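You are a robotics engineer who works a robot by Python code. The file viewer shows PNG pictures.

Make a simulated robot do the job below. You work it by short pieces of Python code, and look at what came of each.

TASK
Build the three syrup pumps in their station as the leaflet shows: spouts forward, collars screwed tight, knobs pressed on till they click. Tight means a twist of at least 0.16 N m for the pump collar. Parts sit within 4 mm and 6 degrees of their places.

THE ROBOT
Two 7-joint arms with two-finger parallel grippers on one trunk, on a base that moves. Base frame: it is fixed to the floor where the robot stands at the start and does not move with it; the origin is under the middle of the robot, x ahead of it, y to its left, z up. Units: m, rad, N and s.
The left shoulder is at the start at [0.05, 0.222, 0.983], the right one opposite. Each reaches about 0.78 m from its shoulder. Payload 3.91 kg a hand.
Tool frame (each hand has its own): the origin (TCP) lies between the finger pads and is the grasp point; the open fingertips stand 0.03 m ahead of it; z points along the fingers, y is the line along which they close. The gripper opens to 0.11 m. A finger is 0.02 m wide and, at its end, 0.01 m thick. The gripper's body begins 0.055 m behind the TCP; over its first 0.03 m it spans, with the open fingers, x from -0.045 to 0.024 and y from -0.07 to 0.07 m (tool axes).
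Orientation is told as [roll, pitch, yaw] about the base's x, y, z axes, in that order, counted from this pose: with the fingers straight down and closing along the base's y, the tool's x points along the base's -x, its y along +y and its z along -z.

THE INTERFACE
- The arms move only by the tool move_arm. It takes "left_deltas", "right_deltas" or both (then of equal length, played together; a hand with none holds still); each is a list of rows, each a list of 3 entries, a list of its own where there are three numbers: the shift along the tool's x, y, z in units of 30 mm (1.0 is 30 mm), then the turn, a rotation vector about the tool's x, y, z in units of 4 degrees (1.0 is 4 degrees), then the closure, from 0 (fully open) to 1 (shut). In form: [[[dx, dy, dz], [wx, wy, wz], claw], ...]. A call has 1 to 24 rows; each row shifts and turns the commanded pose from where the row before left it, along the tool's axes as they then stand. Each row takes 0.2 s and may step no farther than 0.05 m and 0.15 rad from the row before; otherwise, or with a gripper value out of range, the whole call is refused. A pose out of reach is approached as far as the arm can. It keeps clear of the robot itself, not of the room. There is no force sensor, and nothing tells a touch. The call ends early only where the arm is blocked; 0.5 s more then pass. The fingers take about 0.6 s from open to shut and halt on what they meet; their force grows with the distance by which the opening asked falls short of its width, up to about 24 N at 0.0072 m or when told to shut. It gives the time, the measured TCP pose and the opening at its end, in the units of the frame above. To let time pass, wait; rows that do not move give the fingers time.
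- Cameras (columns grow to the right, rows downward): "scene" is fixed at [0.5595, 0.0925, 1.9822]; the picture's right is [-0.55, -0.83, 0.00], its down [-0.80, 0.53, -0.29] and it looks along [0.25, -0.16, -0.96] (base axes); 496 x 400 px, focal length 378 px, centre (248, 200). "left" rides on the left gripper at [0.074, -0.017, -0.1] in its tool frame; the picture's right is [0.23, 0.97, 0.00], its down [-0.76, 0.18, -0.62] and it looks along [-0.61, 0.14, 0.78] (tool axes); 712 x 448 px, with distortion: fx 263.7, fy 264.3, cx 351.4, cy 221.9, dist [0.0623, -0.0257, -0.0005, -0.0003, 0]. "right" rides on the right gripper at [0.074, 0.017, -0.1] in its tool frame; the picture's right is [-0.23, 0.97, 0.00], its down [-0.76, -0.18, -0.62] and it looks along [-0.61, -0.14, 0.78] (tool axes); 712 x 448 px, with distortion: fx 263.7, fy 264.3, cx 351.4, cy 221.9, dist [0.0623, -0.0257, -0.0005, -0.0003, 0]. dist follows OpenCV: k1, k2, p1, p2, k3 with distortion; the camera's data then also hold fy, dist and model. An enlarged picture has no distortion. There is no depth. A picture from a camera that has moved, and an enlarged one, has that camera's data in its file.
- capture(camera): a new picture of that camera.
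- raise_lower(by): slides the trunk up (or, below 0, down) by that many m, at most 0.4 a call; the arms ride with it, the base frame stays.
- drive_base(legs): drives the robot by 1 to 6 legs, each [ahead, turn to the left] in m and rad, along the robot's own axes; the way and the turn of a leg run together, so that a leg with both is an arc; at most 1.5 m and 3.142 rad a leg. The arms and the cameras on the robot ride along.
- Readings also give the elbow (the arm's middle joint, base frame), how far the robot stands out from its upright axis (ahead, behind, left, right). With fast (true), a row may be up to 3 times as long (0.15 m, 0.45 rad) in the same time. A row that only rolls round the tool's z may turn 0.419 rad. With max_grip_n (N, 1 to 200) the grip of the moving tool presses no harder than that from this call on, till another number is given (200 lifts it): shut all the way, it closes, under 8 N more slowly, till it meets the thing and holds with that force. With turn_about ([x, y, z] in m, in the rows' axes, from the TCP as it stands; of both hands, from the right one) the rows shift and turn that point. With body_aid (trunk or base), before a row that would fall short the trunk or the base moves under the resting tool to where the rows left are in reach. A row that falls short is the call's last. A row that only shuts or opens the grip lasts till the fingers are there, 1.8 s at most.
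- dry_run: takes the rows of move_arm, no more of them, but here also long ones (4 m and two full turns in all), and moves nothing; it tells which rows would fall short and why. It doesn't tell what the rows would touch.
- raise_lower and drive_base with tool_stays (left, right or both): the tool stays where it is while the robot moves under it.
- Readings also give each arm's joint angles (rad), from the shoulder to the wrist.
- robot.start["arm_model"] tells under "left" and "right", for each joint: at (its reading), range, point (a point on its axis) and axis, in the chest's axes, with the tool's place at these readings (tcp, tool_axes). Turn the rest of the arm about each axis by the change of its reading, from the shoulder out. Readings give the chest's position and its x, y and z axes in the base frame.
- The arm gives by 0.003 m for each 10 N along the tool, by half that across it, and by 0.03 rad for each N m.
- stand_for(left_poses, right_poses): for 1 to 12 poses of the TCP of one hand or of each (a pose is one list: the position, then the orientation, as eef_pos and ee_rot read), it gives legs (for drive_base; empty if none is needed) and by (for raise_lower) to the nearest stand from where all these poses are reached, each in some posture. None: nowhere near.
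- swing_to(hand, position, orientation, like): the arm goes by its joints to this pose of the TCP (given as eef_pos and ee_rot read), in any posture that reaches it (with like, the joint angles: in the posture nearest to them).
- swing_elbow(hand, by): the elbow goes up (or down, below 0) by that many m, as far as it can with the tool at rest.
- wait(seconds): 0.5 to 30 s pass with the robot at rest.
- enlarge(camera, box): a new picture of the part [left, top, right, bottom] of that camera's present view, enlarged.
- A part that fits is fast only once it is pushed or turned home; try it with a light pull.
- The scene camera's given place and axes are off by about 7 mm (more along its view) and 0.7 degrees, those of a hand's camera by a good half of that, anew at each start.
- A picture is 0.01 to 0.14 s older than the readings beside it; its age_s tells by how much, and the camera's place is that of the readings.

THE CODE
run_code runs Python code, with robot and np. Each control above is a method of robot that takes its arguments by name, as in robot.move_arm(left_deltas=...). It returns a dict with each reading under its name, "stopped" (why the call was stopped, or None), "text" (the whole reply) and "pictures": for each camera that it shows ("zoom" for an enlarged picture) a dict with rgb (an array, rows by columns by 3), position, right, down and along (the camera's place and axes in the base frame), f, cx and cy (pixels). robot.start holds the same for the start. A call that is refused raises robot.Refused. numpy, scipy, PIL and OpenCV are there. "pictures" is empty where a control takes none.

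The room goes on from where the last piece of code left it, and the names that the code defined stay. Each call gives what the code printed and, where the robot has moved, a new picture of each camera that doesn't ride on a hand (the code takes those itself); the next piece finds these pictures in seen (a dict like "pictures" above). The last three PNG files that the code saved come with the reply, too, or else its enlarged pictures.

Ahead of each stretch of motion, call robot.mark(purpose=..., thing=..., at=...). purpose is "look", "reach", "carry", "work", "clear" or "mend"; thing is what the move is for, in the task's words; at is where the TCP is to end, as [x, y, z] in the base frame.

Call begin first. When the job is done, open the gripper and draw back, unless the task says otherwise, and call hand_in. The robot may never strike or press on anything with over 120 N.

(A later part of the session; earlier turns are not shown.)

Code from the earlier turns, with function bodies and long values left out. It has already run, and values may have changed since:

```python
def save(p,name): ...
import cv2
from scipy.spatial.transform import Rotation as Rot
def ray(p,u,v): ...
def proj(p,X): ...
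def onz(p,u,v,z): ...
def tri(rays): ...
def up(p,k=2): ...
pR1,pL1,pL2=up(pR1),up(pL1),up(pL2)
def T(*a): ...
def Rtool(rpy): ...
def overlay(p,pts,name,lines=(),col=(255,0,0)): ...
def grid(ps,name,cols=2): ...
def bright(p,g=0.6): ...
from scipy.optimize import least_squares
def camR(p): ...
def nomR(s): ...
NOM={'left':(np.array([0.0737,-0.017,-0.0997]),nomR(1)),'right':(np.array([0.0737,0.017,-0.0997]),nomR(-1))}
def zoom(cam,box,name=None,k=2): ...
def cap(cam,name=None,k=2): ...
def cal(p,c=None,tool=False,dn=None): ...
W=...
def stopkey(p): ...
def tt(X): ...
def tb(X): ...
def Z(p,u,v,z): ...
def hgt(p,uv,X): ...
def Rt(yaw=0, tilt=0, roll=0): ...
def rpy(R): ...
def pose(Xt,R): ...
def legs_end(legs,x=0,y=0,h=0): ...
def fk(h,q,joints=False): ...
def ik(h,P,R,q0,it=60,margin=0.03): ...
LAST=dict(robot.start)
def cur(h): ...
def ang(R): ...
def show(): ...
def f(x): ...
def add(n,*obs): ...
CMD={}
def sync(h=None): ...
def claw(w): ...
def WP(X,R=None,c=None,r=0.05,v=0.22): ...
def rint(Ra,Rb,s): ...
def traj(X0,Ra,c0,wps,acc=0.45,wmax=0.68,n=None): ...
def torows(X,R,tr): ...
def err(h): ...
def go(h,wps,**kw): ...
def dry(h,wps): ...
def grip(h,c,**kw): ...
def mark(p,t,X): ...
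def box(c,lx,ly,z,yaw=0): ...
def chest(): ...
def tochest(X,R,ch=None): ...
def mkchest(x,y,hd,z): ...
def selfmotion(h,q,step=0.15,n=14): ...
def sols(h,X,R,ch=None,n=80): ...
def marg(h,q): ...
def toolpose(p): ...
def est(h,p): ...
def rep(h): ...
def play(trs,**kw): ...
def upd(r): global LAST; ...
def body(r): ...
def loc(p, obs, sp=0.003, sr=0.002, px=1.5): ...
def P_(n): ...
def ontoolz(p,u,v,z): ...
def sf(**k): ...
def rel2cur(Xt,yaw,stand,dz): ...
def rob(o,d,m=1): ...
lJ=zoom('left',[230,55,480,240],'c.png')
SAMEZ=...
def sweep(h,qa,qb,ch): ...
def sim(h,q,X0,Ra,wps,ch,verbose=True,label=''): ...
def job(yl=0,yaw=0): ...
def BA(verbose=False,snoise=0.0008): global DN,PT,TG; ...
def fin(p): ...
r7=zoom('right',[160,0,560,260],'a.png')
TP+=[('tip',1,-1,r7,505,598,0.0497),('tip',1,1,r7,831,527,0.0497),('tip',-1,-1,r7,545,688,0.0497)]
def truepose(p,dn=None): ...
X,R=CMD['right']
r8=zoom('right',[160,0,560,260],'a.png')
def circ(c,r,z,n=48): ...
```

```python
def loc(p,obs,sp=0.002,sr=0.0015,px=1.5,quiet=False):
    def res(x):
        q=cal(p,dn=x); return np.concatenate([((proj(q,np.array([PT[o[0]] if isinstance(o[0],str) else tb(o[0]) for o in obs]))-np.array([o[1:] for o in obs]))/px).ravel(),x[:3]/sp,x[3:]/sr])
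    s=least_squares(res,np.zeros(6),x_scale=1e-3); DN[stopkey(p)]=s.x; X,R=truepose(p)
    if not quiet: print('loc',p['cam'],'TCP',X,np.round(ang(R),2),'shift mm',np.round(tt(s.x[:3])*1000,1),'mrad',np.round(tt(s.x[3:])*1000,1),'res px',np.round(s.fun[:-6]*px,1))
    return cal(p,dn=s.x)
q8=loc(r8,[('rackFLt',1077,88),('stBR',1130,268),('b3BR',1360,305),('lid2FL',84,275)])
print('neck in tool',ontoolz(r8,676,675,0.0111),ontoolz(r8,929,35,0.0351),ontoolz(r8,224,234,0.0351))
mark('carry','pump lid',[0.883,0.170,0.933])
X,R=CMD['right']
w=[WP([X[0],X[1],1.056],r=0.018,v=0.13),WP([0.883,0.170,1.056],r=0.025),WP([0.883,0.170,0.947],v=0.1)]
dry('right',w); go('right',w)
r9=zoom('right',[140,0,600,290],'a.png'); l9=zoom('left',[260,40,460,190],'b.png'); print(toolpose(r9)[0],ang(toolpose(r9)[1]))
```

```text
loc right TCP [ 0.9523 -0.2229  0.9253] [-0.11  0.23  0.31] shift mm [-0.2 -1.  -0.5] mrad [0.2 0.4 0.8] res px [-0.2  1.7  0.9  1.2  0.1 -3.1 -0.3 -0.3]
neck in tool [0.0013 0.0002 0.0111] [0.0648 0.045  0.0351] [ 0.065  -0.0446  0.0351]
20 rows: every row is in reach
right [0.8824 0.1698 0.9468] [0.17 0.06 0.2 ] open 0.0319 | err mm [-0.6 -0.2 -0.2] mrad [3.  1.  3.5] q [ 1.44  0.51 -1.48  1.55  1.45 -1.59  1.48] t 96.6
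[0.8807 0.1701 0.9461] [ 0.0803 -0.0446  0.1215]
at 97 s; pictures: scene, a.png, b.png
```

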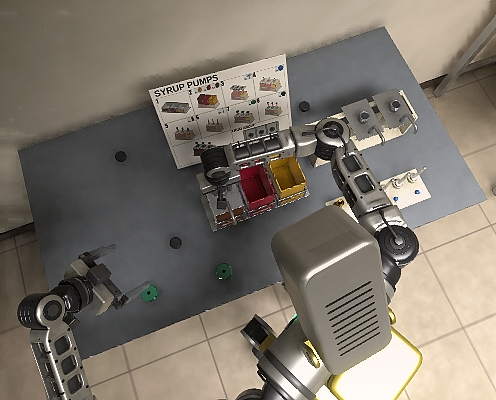

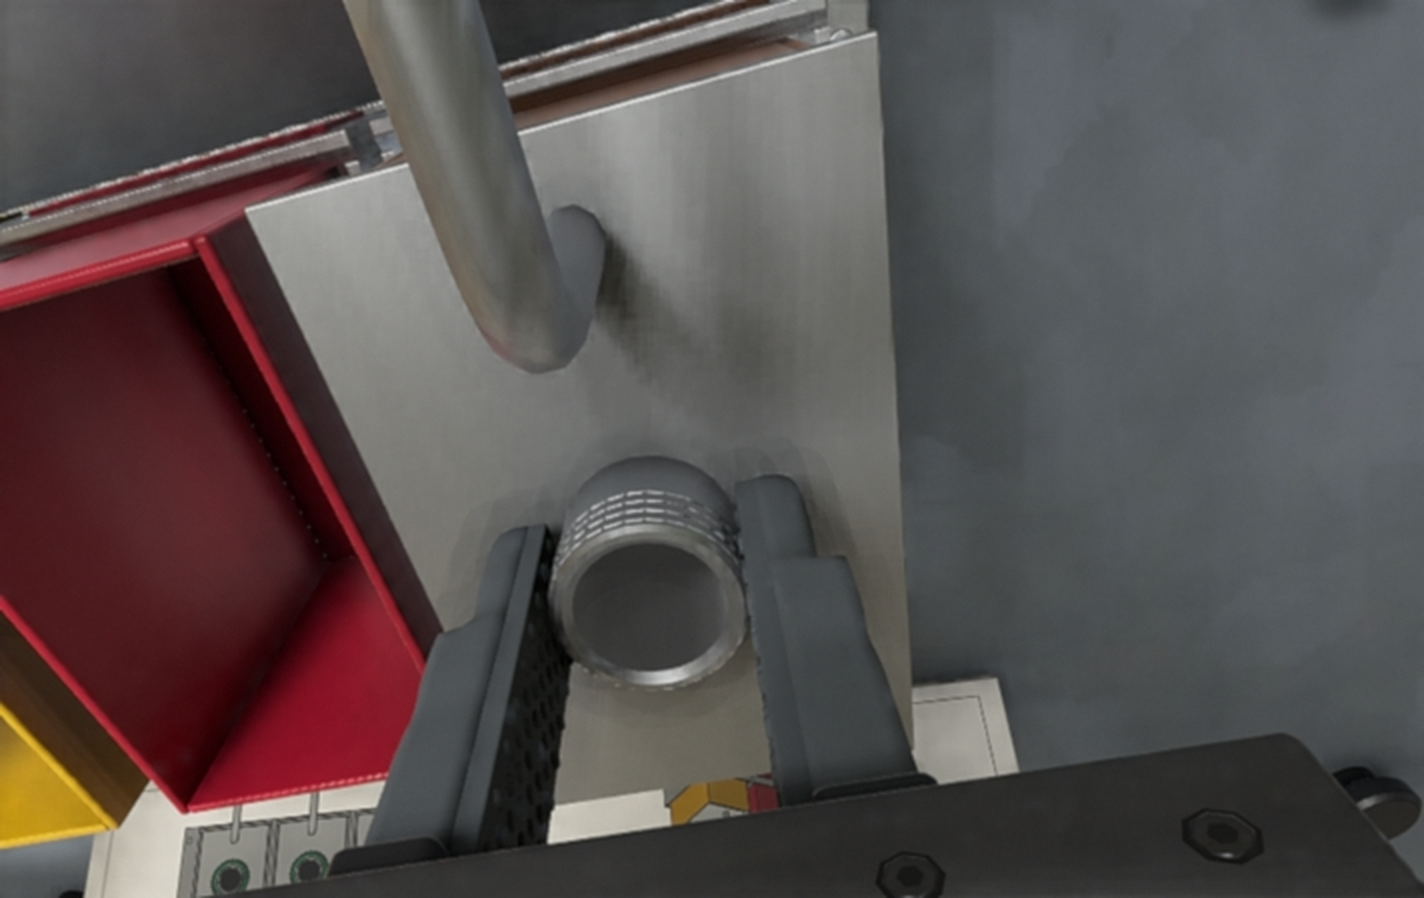

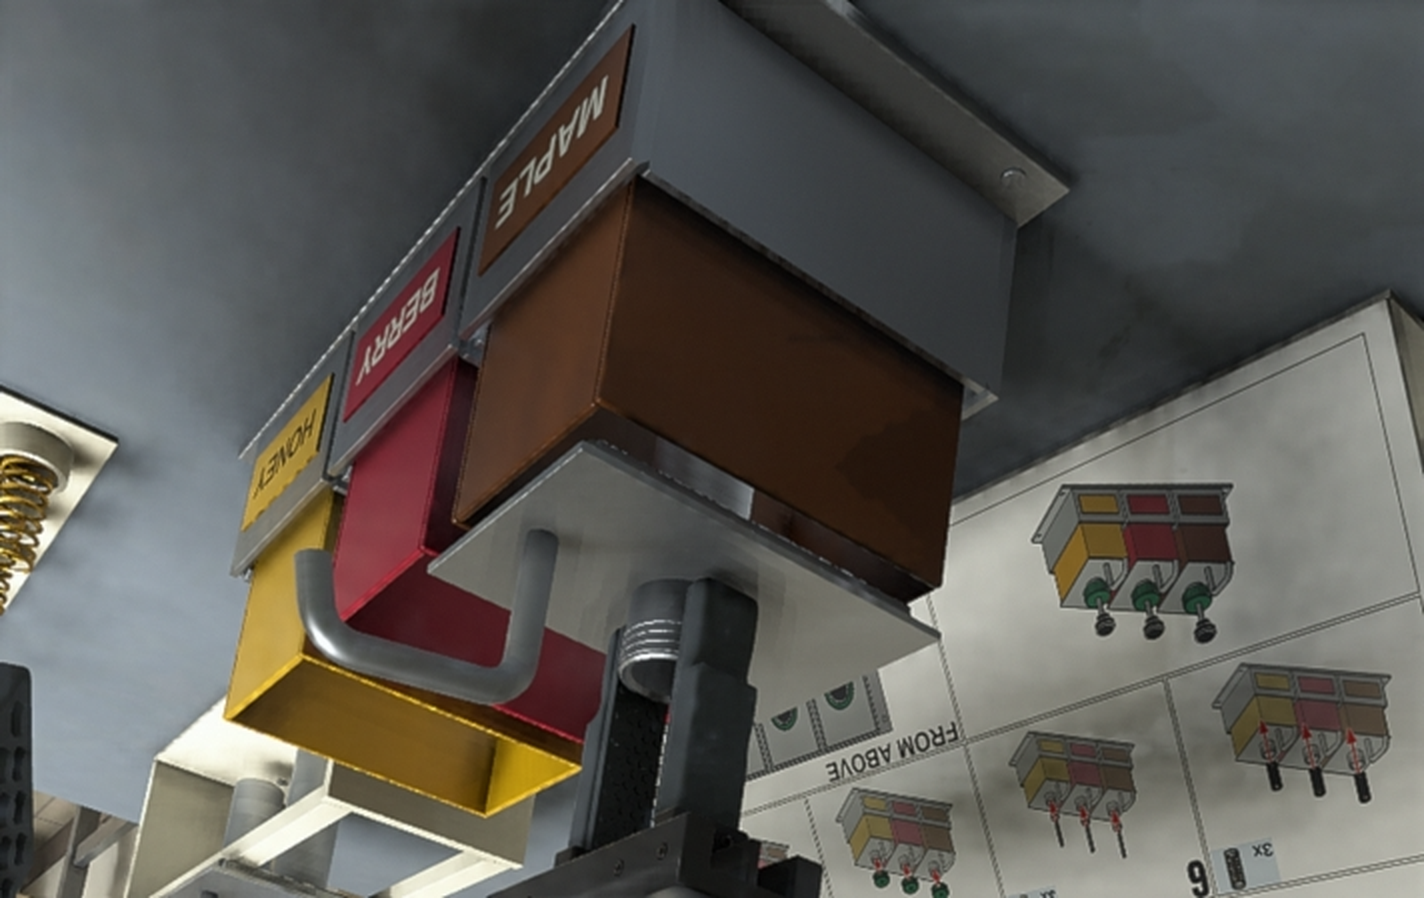

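```python
add('j1BL',(lJ,897,596),(l9,942,589)); SAMEZ+=[('j1BL','j1FL')]
add('j1FL',(l9,597,401)); add('j1FR',(l9,453,521)); add('j2FL',(l9,423,549),(r9,206,236)); add('j3FL',(l9,305,655)); add('j3FR',(l9,224,718)); add('j3BR',(l9,486,816)); add('j3BL',(l9,581,770),(r9,116,829)); add('j2BL',(r9,187,814)); add('stBL',(l9,1069,190)); add('trayBL',(l9,118,439))
BA(); X,R=truepose(r9); print(X,ang(R))
ql,qr=fin(l9),fin(r9)
for a,b in (((582,444),(877,33)),((428,568),(245,209))):
    c,e=tri([ray(ql,*a),ray(qr,*b)]); print(tt(c),np.round(np.array(e)*1000,1))
print('BL',tt(onz(ql,939,637,tt(c)[2])))
for n in('j1FL','j1FR','j1BL','j2FL','j2FR','j2BL','j2BR','j3FL','j3FR','j3BL','j3BR'): print(n,P_(n))
```

```text
rms 7.160544739875281 [('neck1', 'scene'), ('b3BR', 'right'), ('j2FL', 'left'), ('j2BL', 'right'), ('j2BL', 'left'), ('j2BL', 'right'), ('spout1', 'right')]
scene [  1.07   7.08  -1.41  -6.18 -16.55  -4.41] sd [1.6 2.4 1.3 1.9 1.3 0.8]
left [ 0.55 -3.16 -0.75 -0.04  0.75  6.64] sd [0.1 0.3 0.6 0.9 0.8 0.7]
right [  1.67   0.21  -1.89 -11.21  -4.17  -2.68] sd [0.1 0.3 0.6 1.  0.9 0.7]
tool [ 0.0097  0.0557  0.0297  0.0228  0.0253 -0.0636  0.0461]
[0.8809 0.1696 0.946 ] [ 0.0711 -0.0316  0.1461]
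[0.816  0.2144 0.9116] [0.2 0.2]
[0.8157 0.1248 0.9113] [0.2 0.2]
BL [0.9459 0.2122 0.9113]
j1FL [0.8195 0.2119 0.8957]
j1FR [0.8194 0.1281 0.8956]
j1BL [0.9442 0.2124 0.8956]
j2FL [0.8192 0.1088 0.8955]
j2FR [0.8194 0.0234 0.8957]
j2BL [0.9449 0.1038 0.896 ]
j2BR [0.9434 0.0231 0.8957]
j3FL [0.8208 0.0039 0.8956]
j3FR [ 0.8206 -0.0816  0.8956]
j3BL [0.9447 0.0038 0.8956]
j3BR [ 0.945  -0.0817  0.8955]
at 97 s; pictures: none, as the robot has not moved
```

```python
W['j2BL']=[o for o in W['j2BL'] if o[0] is not r9]; add('j2BR',(r9,187,814)); BA()
def fitlid(obs,lines,x0):
    # obs: (picture, (sx,sy), u, v) plate corners; lines: (picture, cornerA, cornerB, u, v)
    def cor(x,s): return tb(x[:3]+Rot.from_rotvec(x[3:6]).as_matrix()@np.array([s[0]*0.0647,s[1]*0.0448,0]))
    def res(x):
        r=[]
        for p,s,u,v in obs: r+=list((proj(p,cor(x,s))[0]-[u,v])/1.5)
        for p,a,b,u,v in lines:
            A,B=proj(p,np.array([cor(x,a),cor(x,b)])); d=(B-A)/np.linalg.norm(B-A); w=np.array([u,v])-A; r.append((d[0]*w[1]-d[1]*w[0])/1.5)
        return np.array(r+list(x[3:5]/0.01))
    s=least_squares(res,np.array(list(x0)+[0,0,0.]),x_scale=1e-3); print('lid',s.x[:3],'deg',np.round(np.degrees(s.x[3:]),2),'res',np.round(s.fun[:-2]*1.5,1)); return s.x
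def jar(i):
    k='j%d'%i; FL,FR,BL=P_(k+'FL'),P_(k+'FR'),P_(k+'BL'); c=(FR+BL)/2; yaw=np.arctan2(BL[1]-FL[1],BL[0]-FL[0])*0.65+0.35*np.arctan2(FR[0]-FL[0],FL[1]-FR[1])
    if k+'BR' in PT: c=(c+(FL+P_(k+'BR'))/2)/2
    return c,np.degrees(yaw)
ql,qr=fin(l9),fin(r9)
x=fitlid([(ql,(-1,1),582,444),(ql,(-1,-1),428,568),(ql,(1,1),939,637),(qr,(-1,1),877,33),(qr,(-1,-1),245,209)],[(qr,(-1,1),(1,1),912,720),(qr,(-1,-1),(1,-1),441,628),(qr,(1,1),(1,-1),600,799)],[0.881,0.169,0.911])
print([jar(i) for i in(1,2,3)])
```

```text
rms 0.7214999810052538 [('neck1', 'scene'), ('b3BR', 'right'), ('j2FL', 'left'), ('spout1', 'right')]
scene [  1.02   7.13  -1.71  -6.13 -16.61  -4.59] sd [1.6 2.4 1.3 1.9 1.3 0.8]
left [ 0.54 -3.14 -0.94 -0.16  0.94  6.45] sd [0.1 0.3 0.6 0.9 0.8 0.7]
right [  1.67   0.2   -2.07 -11.72  -4.18  -2.7 ] sd [0.1 0.3 0.6 1.  0.8 0.7]
tool [ 0.0098  0.0557  0.0297  0.0228  0.0253 -0.0637  0.0461]
lid [0.8808 0.1685 0.9119] deg [-0.34 -0.49 -0.21] res [ 0.   0.3 -0.3  2.   0.8  1.2 -0.8 -0.2  0.5 -0.6 -1.1  2.  -0.4]
[(array([0.8819, 0.1703, 0.8956]), np.float64(0.12843579865912472)), (array([0.8815, 0.0661, 0.8956]), np.float64(0.35382815033718285)), (array([ 0.8828, -0.039 ,  0.8957]), np.float64(-0.20805083576069525))]
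at 97 s; pictures: none, as the robot has not moved
```

```python
def rz(d): return Rot.from_euler('z',d,degrees=True).as_matrix()
X,R=CMD['right']; d=np.array([0.001,0.0017,0])
go('right',[WP(X+d+[0,0,-0.003],rz(0.3)@R,r=0.001,v=0.015),WP(X+d+[0,0,-0.0142],v=0.02)])
r9=zoom('right',[140,0,600,290],'a.png'); l9=zoom('left',[260,40,460,190],'b.png'); print(toolpose(r9)[0],ang(toolpose(r9)[1]))
```

```text
right [0.884  0.1702 0.9326] [0.06 0.06 0.2 ] open 0.0319 | err mm [ 0.  -1.5 -0.2] mrad [ 1.   1.  -1.8] q [ 1.41  0.51 -1.49  1.53  1.43 -1.57  1.47] t 98.5
[0.8827 0.1712 0.9327] [0.1193 0.0024 0.1458]
at 99 s; pictures: scene, a.png, b.png
```

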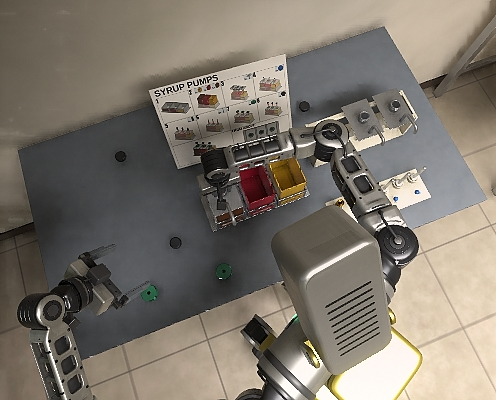

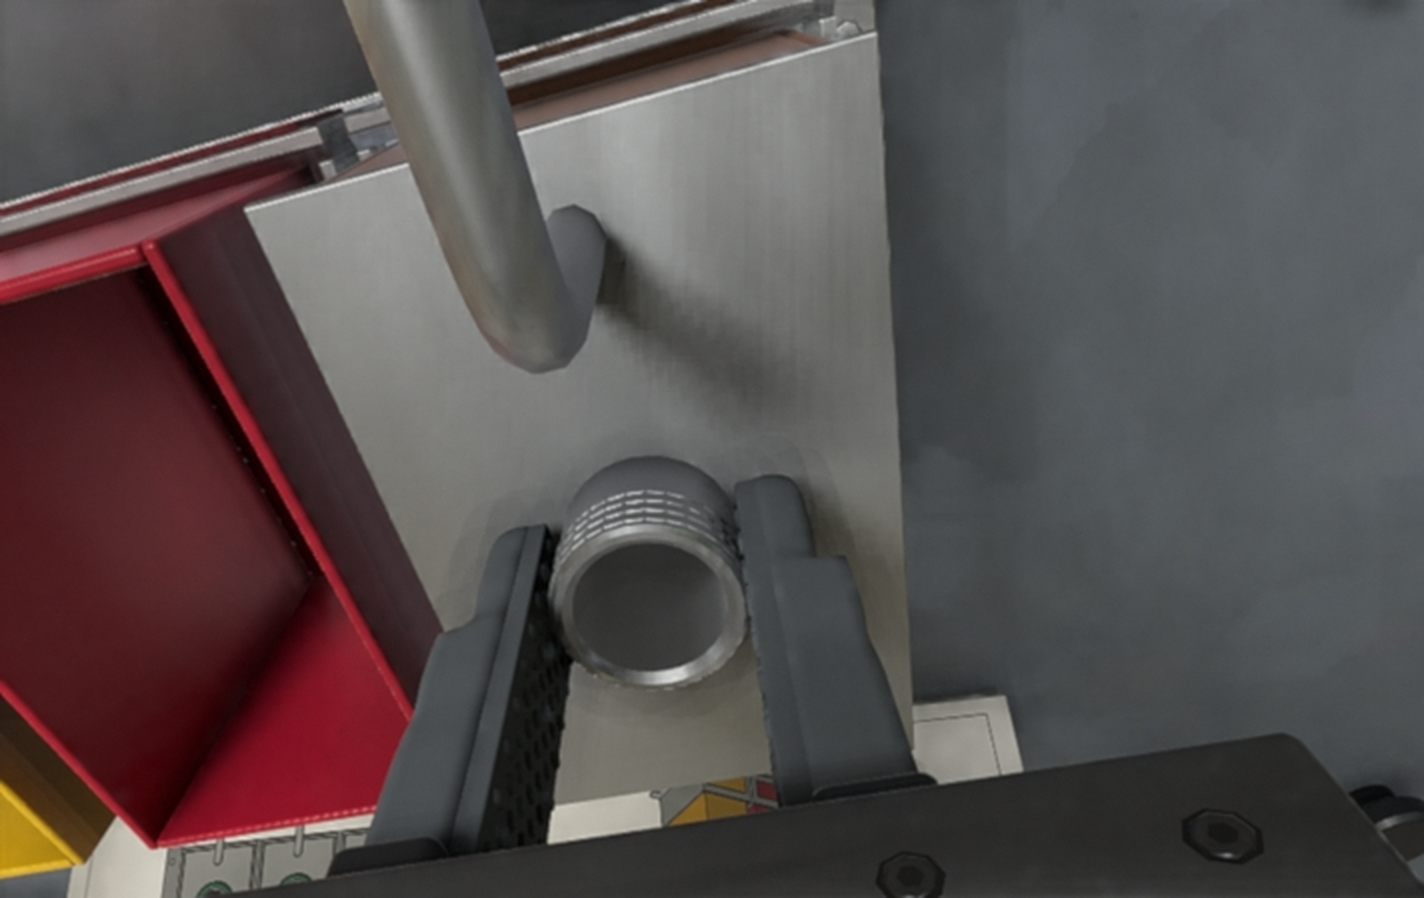

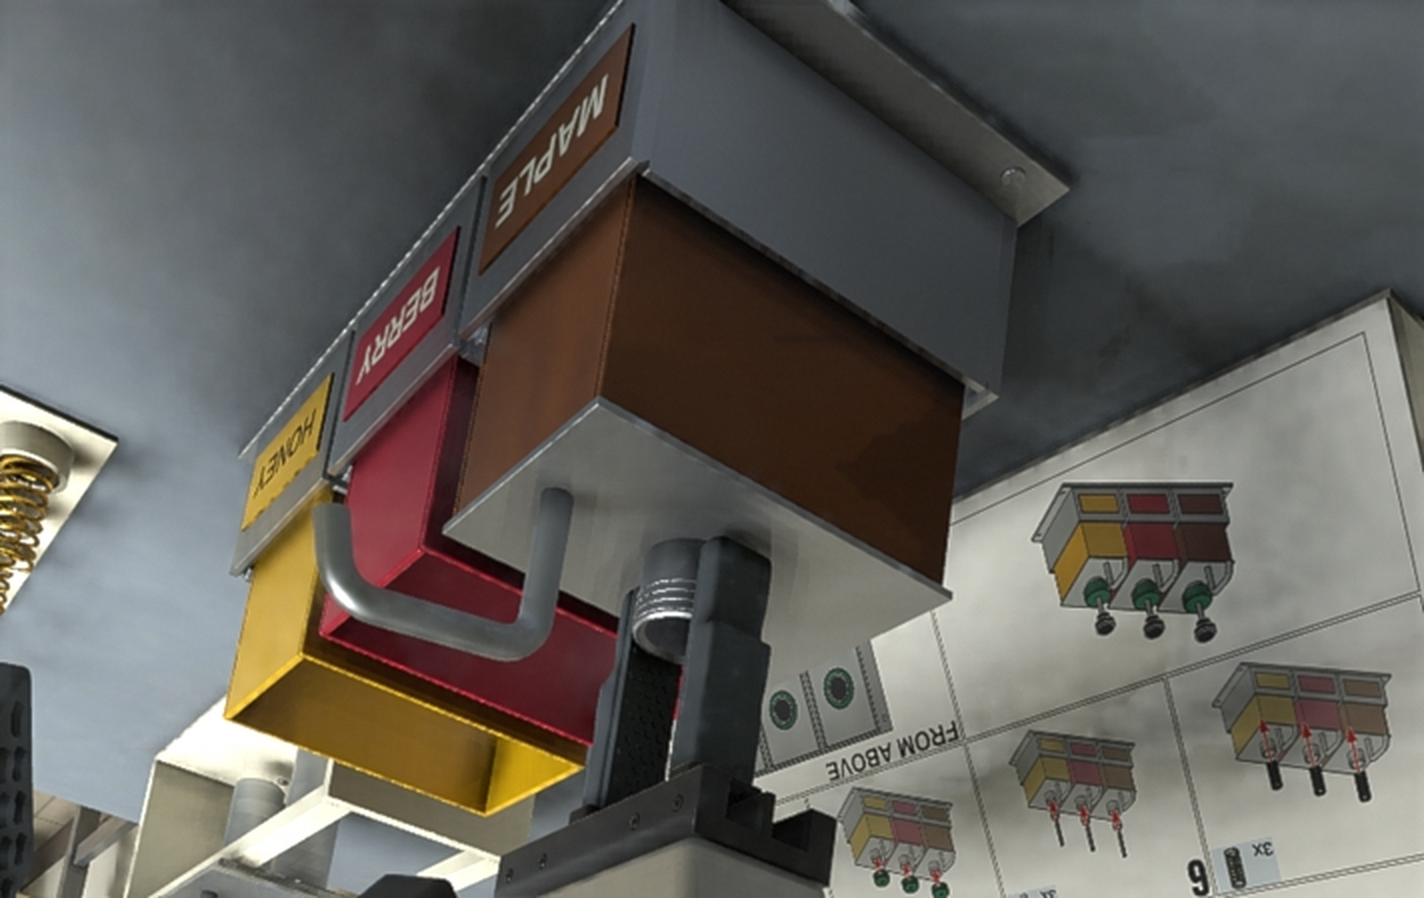

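```python
ql=fin(l9); qr=loc(r9,[('j2FL',152,241),('j2BR',154,848),('j3BL',86,864)])
x=fitlid([(ql,(-1,1),599,402),(ql,(-1,-1),443,530),(ql,(1,1),951,600),(qr,(-1,1),877,33),(qr,(-1,-1),245,209)],[(qr,(-1,1),(1,1),912,720),(qr,(-1,-1),(1,-1),441,628)],[0.881,0.169,0.9])
assert x[2]<0.9
CMD['right']=(CMD['right'][0]-[0.0018,0,0.0005],CMD['right'][1])
X,R=CMD['right']
mark('clear','pump lid',X+[0,0,0.05]); grip('right',claw(0.05))
N=P_('neck2'); mark('reach','pump lid',[N[0],N[1],0.926])
w=[WP([X[0],X[1],0.99],r=0.03,v=0.14),WP([0.945,-0.2,0.995],Rt(0),r=0.08),WP([N[0],N[1],0.99],r=0.03),WP([N[0],N[1],0.926],v=0.07)]
dry('right',w); go('right',w)
r7=zoom('right',[160,0,560,260],'a.png'); print(toolpose(r7)[0],ang(toolpose(r7)[1]))
```

```text
loc right TCP [0.8834 0.1694 0.9331] [ 0.09 -0.03  0.03] shift mm [ 0.6 -1.6  0.4] mrad [-0.6 -0.6 -2. ] res px [ 1.5  0.3 -0.6  0.4 -2.3 -0.8]
lid [0.8832 0.1694 0.8992] deg [ 0.14 -0.47 -0.29] res [-0.7 -0.4 -0.5  0.7  0.6  0.3  0.2  0.4 -0.4 -0.1 -0.6  1.2]
right [0.8842 0.1703 0.9327] [0.17 0.06 0.2 ] open 0.0497 | err mm [ 2.  -1.4  0.4] mrad [ 3.   1.  -1.8] q [ 1.41  0.51 -1.49  1.52  1.43 -1.57  1.47] t 99.2
18 rows: every row is in reach
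right [ 0.9539 -0.3344  0.9264] [0.17 0.06 0.2 ] open 0.0497 | err mm [ 2.3 -1.6  0.4] mrad [3.  1.  3.5] q [ 1.29  1.64 -1.46  1.44  1.61 -1.4   0.25] t 103.2
[ 0.9535 -0.3328  0.9268] [0.0982 0.0871 0.0378]
at 103 s; pictures: scene, a.png
```

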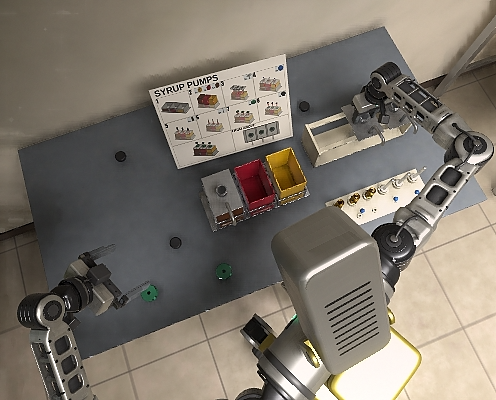

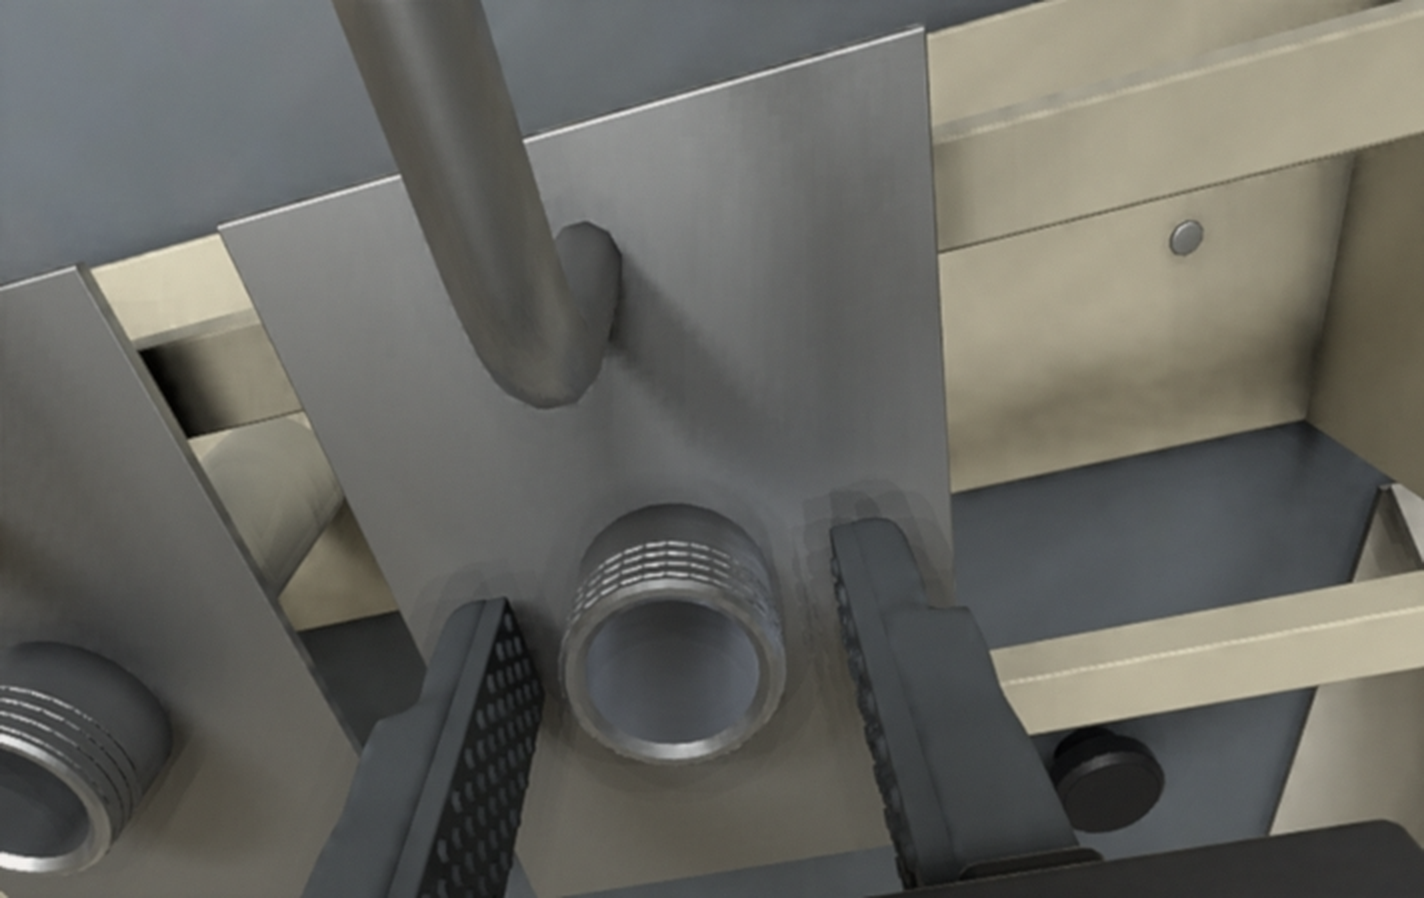

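```python
print('neck in tool',ontoolz(r7,672,670,0.0111),ontoolz(r7,924,26,0.0351),ontoolz(r7,218,227,0.0351))
X,R=CMD['right']
play({'right':[dict(X=X+[-0.001,0,0],R=R,c=claw(0.042)),dict(X=X+[-0.0015,0,0],R=R,c=claw(0.035)),dict(X=X+[-0.0015,0,0],R=R,c=1.0)]})
assert 0.030<LAST['right_opening']<0.033
c,yw=jar(2); mark('carry','pump lid',[c[0],c[1],0.933])
X,R=CMD['right']
w=[WP([X[0],X[1],1.056],r=0.018,v=0.13),WP([c[0]+0.001,c[1]+0.001,1.056],rz(0.2)@R,r=0.025),WP([c[0]+0.001,c[1]+0.001,0.9465],v=0.1)]
dry('right',w); go('right',w)
r9=zoom('right',[140,0,600,290],'a.png'); l9=zoom('left',[260,40,460,190],'b.png'); print(toolpose(r9)[0],ang(toolpose(r9)[1]))
```

```text
neck in tool [ 0.0022 -0.0002  0.0111] [0.0658 0.0445 0.0351] [ 0.066  -0.0451  0.0351]
right [ 0.9524 -0.3341  0.9265] [0.17 0.06 0.2 ] open 0.0316 | err mm [ 2.3 -1.3  0.5] mrad [3.  1.  3.5] q [ 1.29  1.64 -1.46  1.44  1.61 -1.4   0.25] t 103.9
20 rows: every row is in reach
right [0.8828 0.0665 0.9461] [0.06 0.06 0.2 ] open 0.0317 | err mm [ 0.3 -0.6 -0.4] mrad [ 1.  1. -0.] q [ 1.4   0.85 -1.43  1.83  1.46 -1.6   1.42] t 108.3
[0.8822 0.0667 0.9453] [0.0519 0.0428 0.2157]
at 108 s; pictures: scene, a.png, b.png
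```

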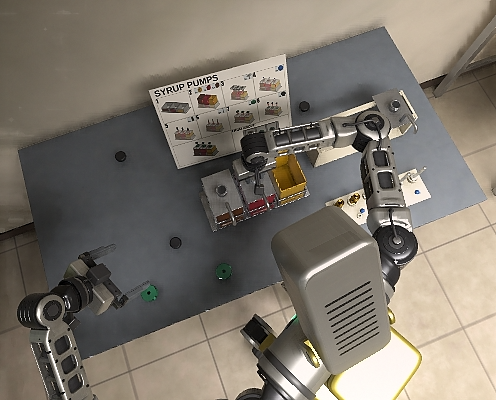

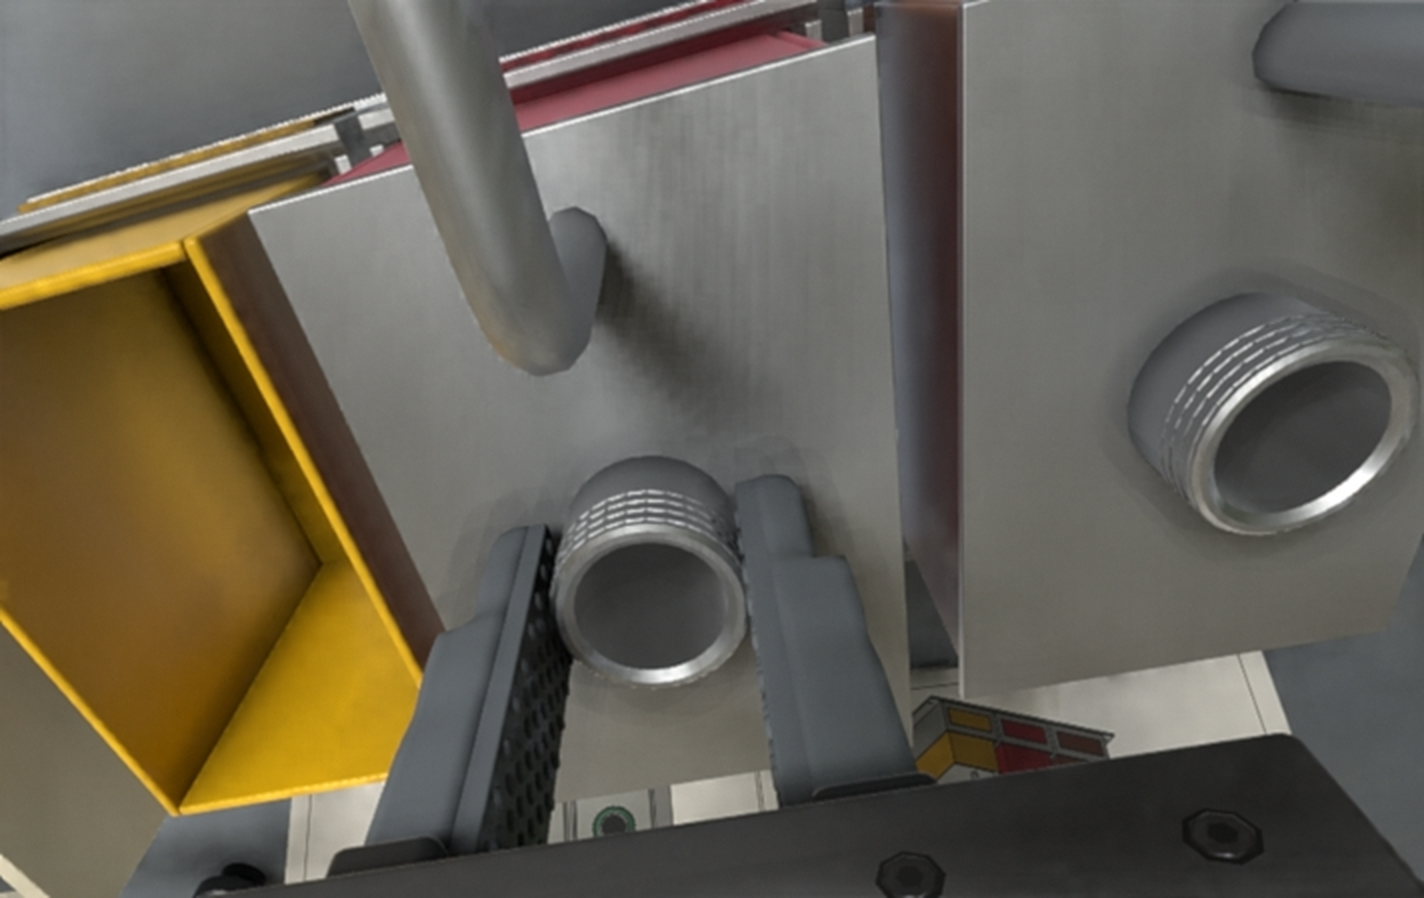

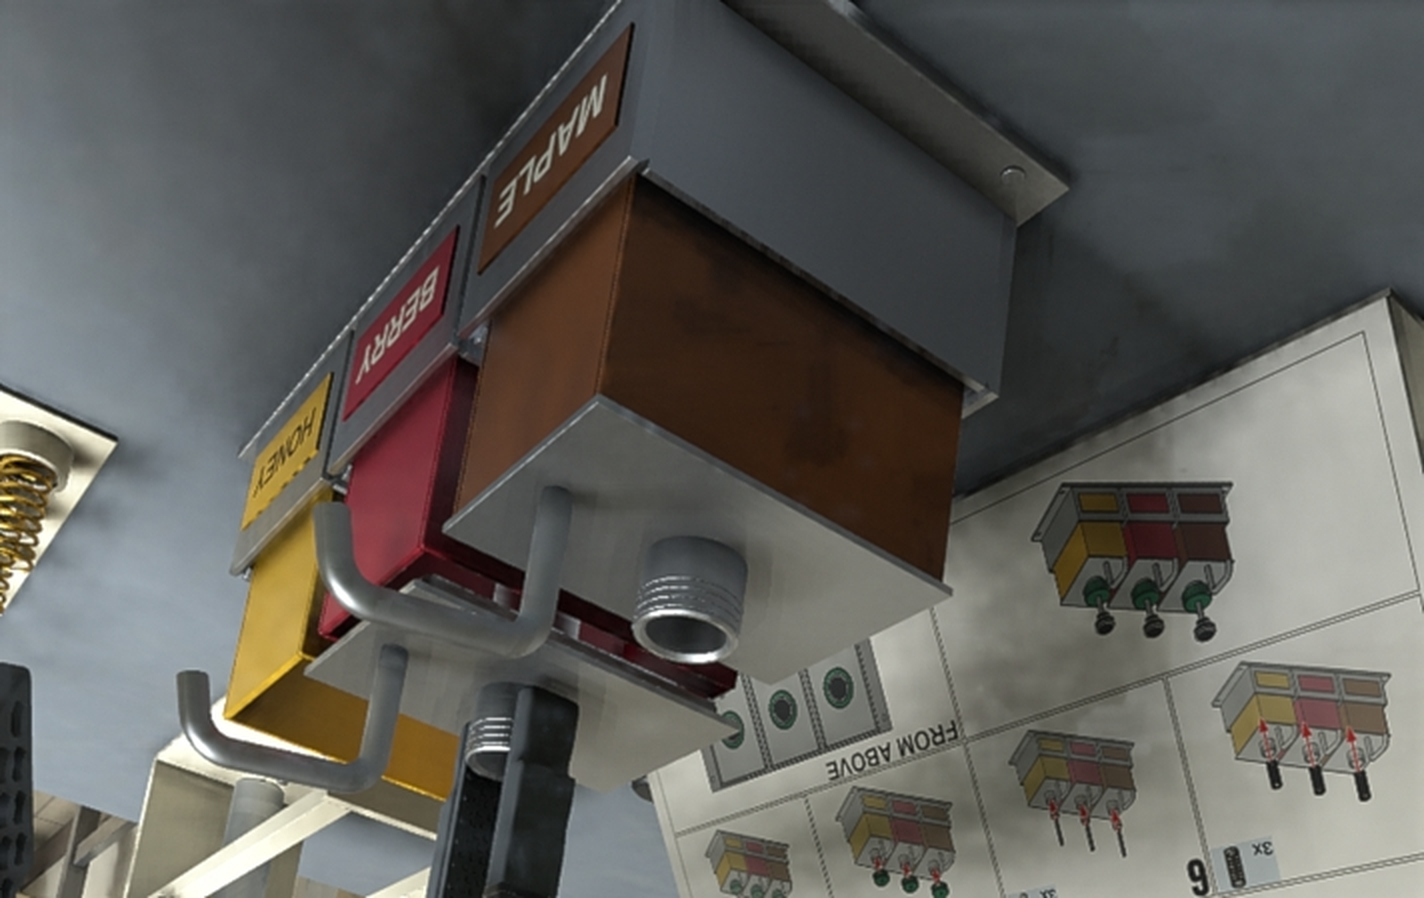

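```python
LREF=[o[0] for o in W['j1BL']][1]; QREF=fin(LREF)
def withpose(p,q):
    r=dict(p); r.update({k:q[k] for k in('position','right','down','along')}); return r
def gray(p): return cv2.cvtColor(np.asarray(p['rgb']).astype('uint8'),cv2.COLOR_RGB2GRAY).astype(np.float32)
def subshift(A,B,box_,m=10):
    x0,y0,x1,y1=box_; M=cv2.matchTemplate(B[y0-m:y1+m,x0-m:x1+m],A[y0:y1,x0:x1],cv2.TM_CCOEFF_NORMED); j,i=np.unravel_index(M.argmax(),M.shape)
    if not(0<i<2*m and 0<j<2*m): return None
    f=lambda a,b,c:0.5*(a-c)/(a-2*b+c)
    return np.array([i-m+f(*M[j,i-1:i+2]),j-m+f(*M[j-1:j+2,i]),M.max()])
def regL(p):
    S=[subshift(gray(LREF),gray(p),b) for b in((480,30,640,270),(340,230,460,420),(980,150,1080,240))]; s=np.median([a for a in S if a is not None],0)
    w=Rot.from_rotvec(np.array(QREF['down'])*(-s[0]/p['f'])+np.array(QREF['right'])*(s[1]/p['f'])).as_matrix()
    q=withpose(p,QREF); q.update({k:w@QREF[k] for k in('right','down','along')}); print('left shift px',np.round(s,2)); return q
ql=regL(l9); qr=loc(r9,[('j3FL',193,237),('j3BR',176,815)])
x=fitlid([(ql,(-1,-1),304,672),(ql,(1,1),734,733),(qr,(-1,1),877,35),(qr,(-1,-1),248,211)],[(qr,(-1,1),(1,1),911,700),(qr,(-1,-1),(1,-1),443,628),(ql,(-1,1),(1,1),600,666)],[0.881,0.066,0.911]); print(jar(2))
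print('neckA',tt(tri([ray(ql,685,636),ray(qr,1303,436)])[0]))
```

```text
left shift px [-0.39 -1.69  0.98]
loc right TCP [0.883  0.066  0.9462] [ 0.02 -0.01  0.08] shift mm [ 0.7 -0.5  0.8] mrad [-0.6 -0.9 -2.3] res px [ 2.3  0.1 -3.9 -0. ]
lid [0.8829 0.0659 0.9116] deg [-0.1  -0.53 -0.24] res [ 1.6  0.6  6.9 -0.1 -0.8 -0.4 -0.9 -1.6 -1.   0.7 -2.1]
(array([0.8815, 0.0661, 0.8956]), np.float64(0.35382815033718285))
neckA [0.8824 0.1698 0.9228]
at 108 s; pictures: none, as the robot has not moved
```

```python
X,R=CMD['right']; d=np.array([-0.0007,0.0002,0])
go('right',[WP(X+d+[0,0,-0.003],rz(0.4)@R,r=0.001,v=0.02),WP(X+d+[0,0,-0.014],v=0.02)])
r9=zoom('right',[140,0,600,290],'a.png'); l9=zoom('left',[260,40,460,190],'b.png'); print(toolpose(r9)[0],ang(toolpose(r9)[1]))
```

```text
right [0.8829 0.0677 0.9327] [ 0.   -0.11  0.66] open 0.0317 | err mm [1.1 0.5 0.2] mrad [ 0. -2.  1.] q [ 1.37  0.85 -1.44  1.82  1.44 -1.58  1.41] t 109.4
[0.8833 0.0687 0.9331] [0.0662 0.0206 0.7225]
at 109 s; pictures: scene, a.png, b.png
```

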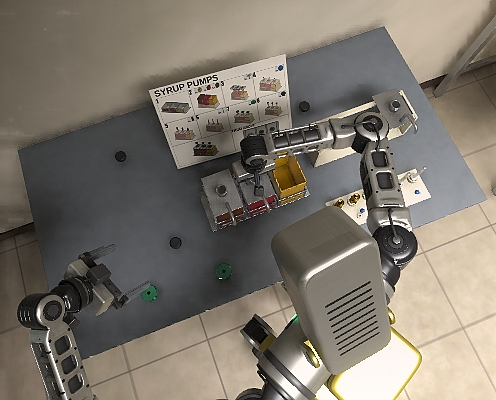

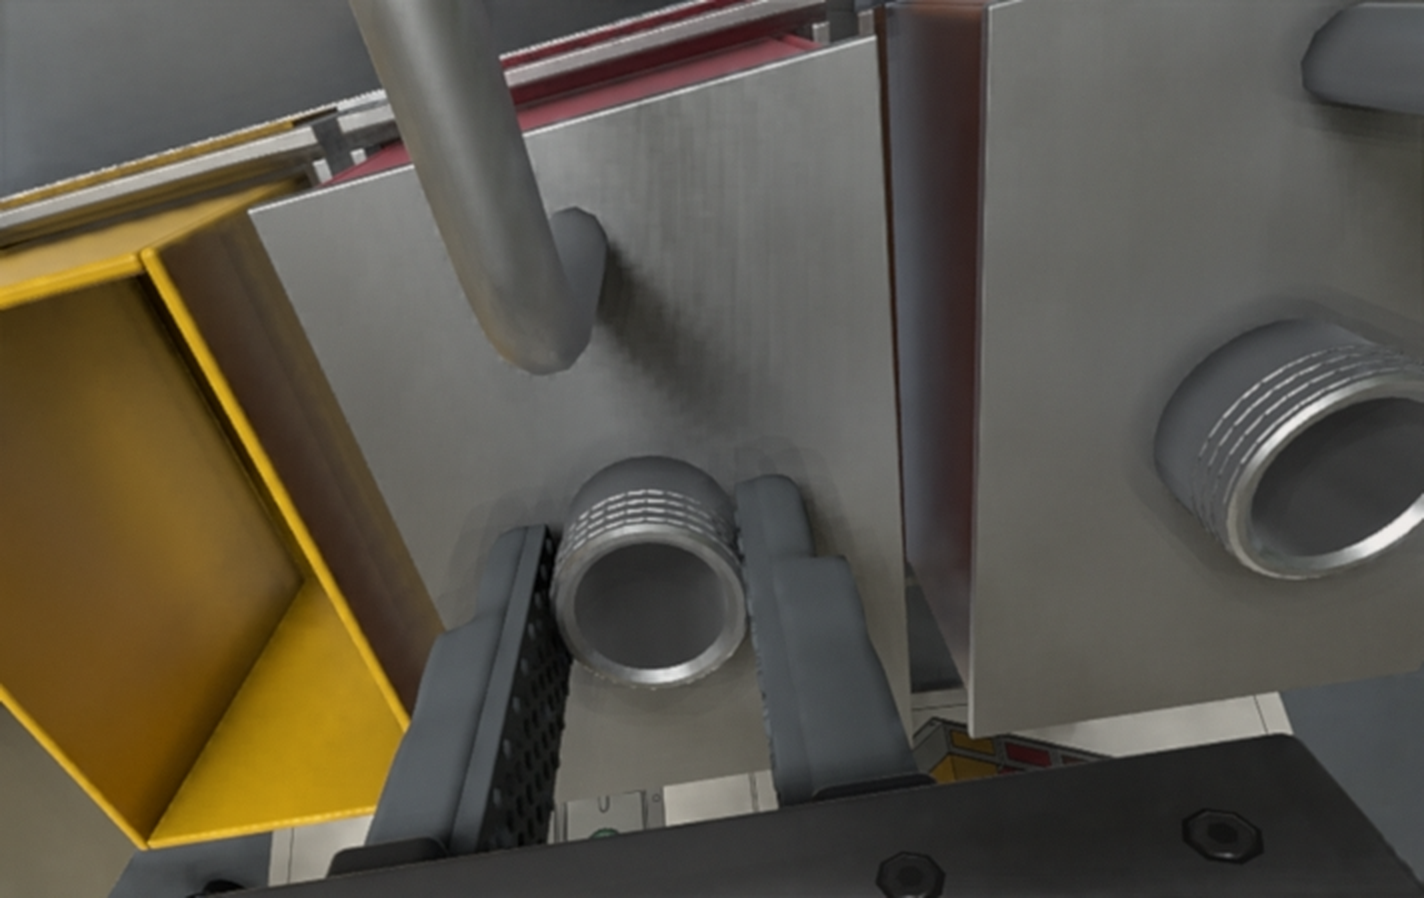

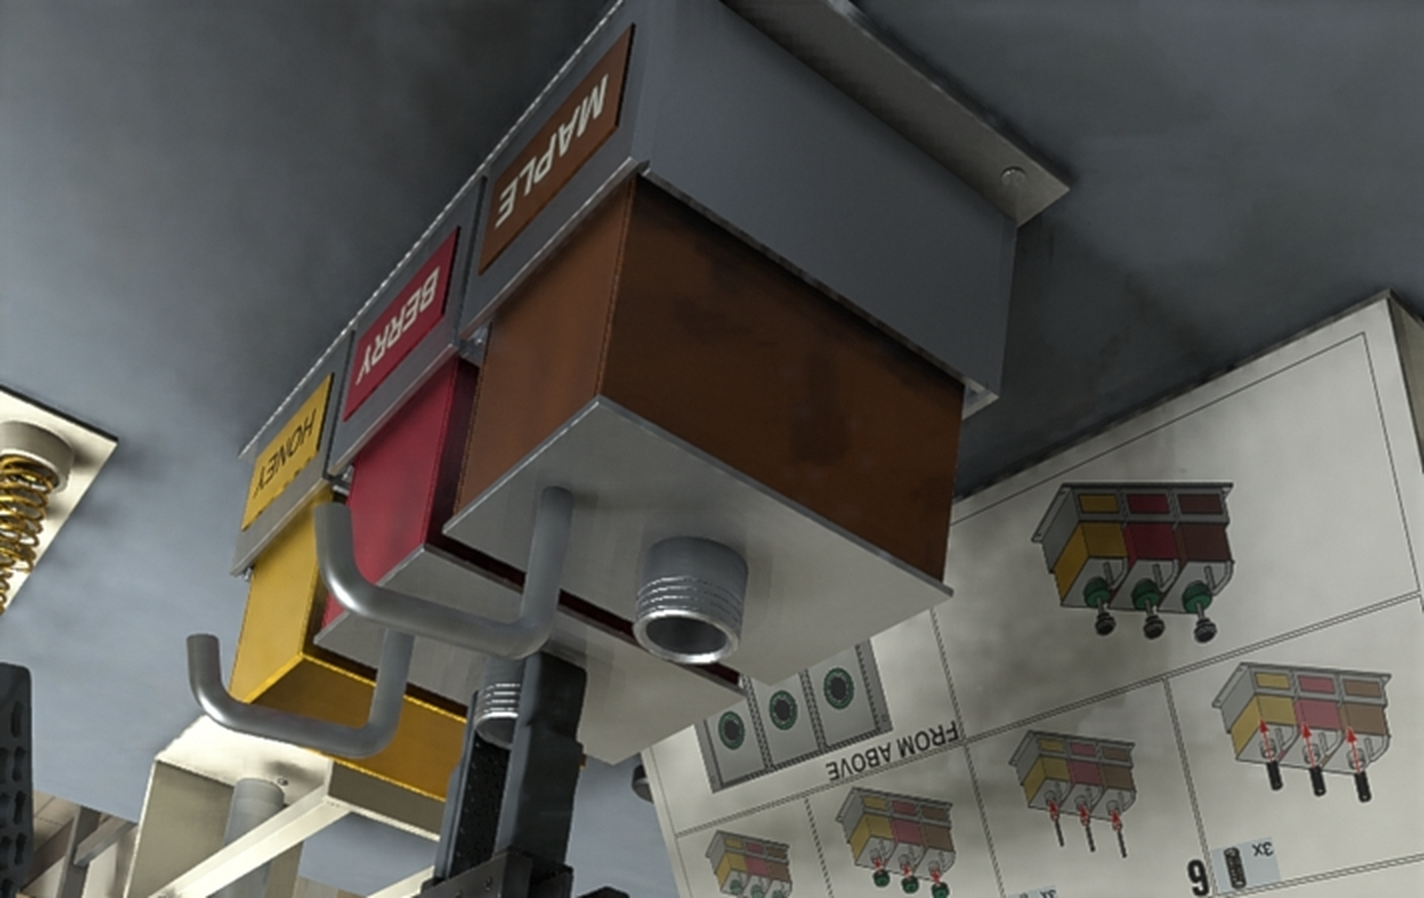

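```python
CMD['right']=(CMD['right'][0]+[0.001,0,0.0002],CMD['right'][1])
X,R=CMD['right']
mark('clear','pump lid',X+[0,0,0.05]); grip('right',claw(0.05))
N=P_('neck3'); mark('reach','pump lid',[N[0],N[1],0.926])
w=[WP([X[0],X[1],0.99],r=0.03,v=0.14),WP([0.945,-0.3,0.995],Rt(0),r=0.08),WP([N[0],N[1],0.99],r=0.03),WP([N[0],N[1],0.926],v=0.07)]
dry('right',w); go('right',w)
r7=zoom('right',[160,0,560,260],'a.png'); print(toolpose(r7)[0],ang(toolpose(r7)[1]))
l10=zoom('left',[260,40,460,190],'b.png')
```

```text
right [0.883  0.0675 0.9327] [ 0.11 -0.11  0.66] open 0.0497 | err mm [ 0.2  0.3 -0. ] mrad [ 2. -2.  1.] q [ 1.37  0.85 -1.44  1.82  1.44 -1.58  1.41] t 110.0
18 rows: every row is in reach
right [ 0.9541 -0.4448  0.9269] [0.   0.11 0.2 ] open 0.0497 | err mm [ 2.3 -1.6  0.9] mrad [-0.   2.   3.5] q [ 1.24  1.63 -1.46  1.04  1.69 -1.4  -0.14] t 114.1
[ 0.9526 -0.4445  0.9262] [-0.1075  0.1445  0.3207]
at 114 s; pictures: scene, a.png, b.png
```

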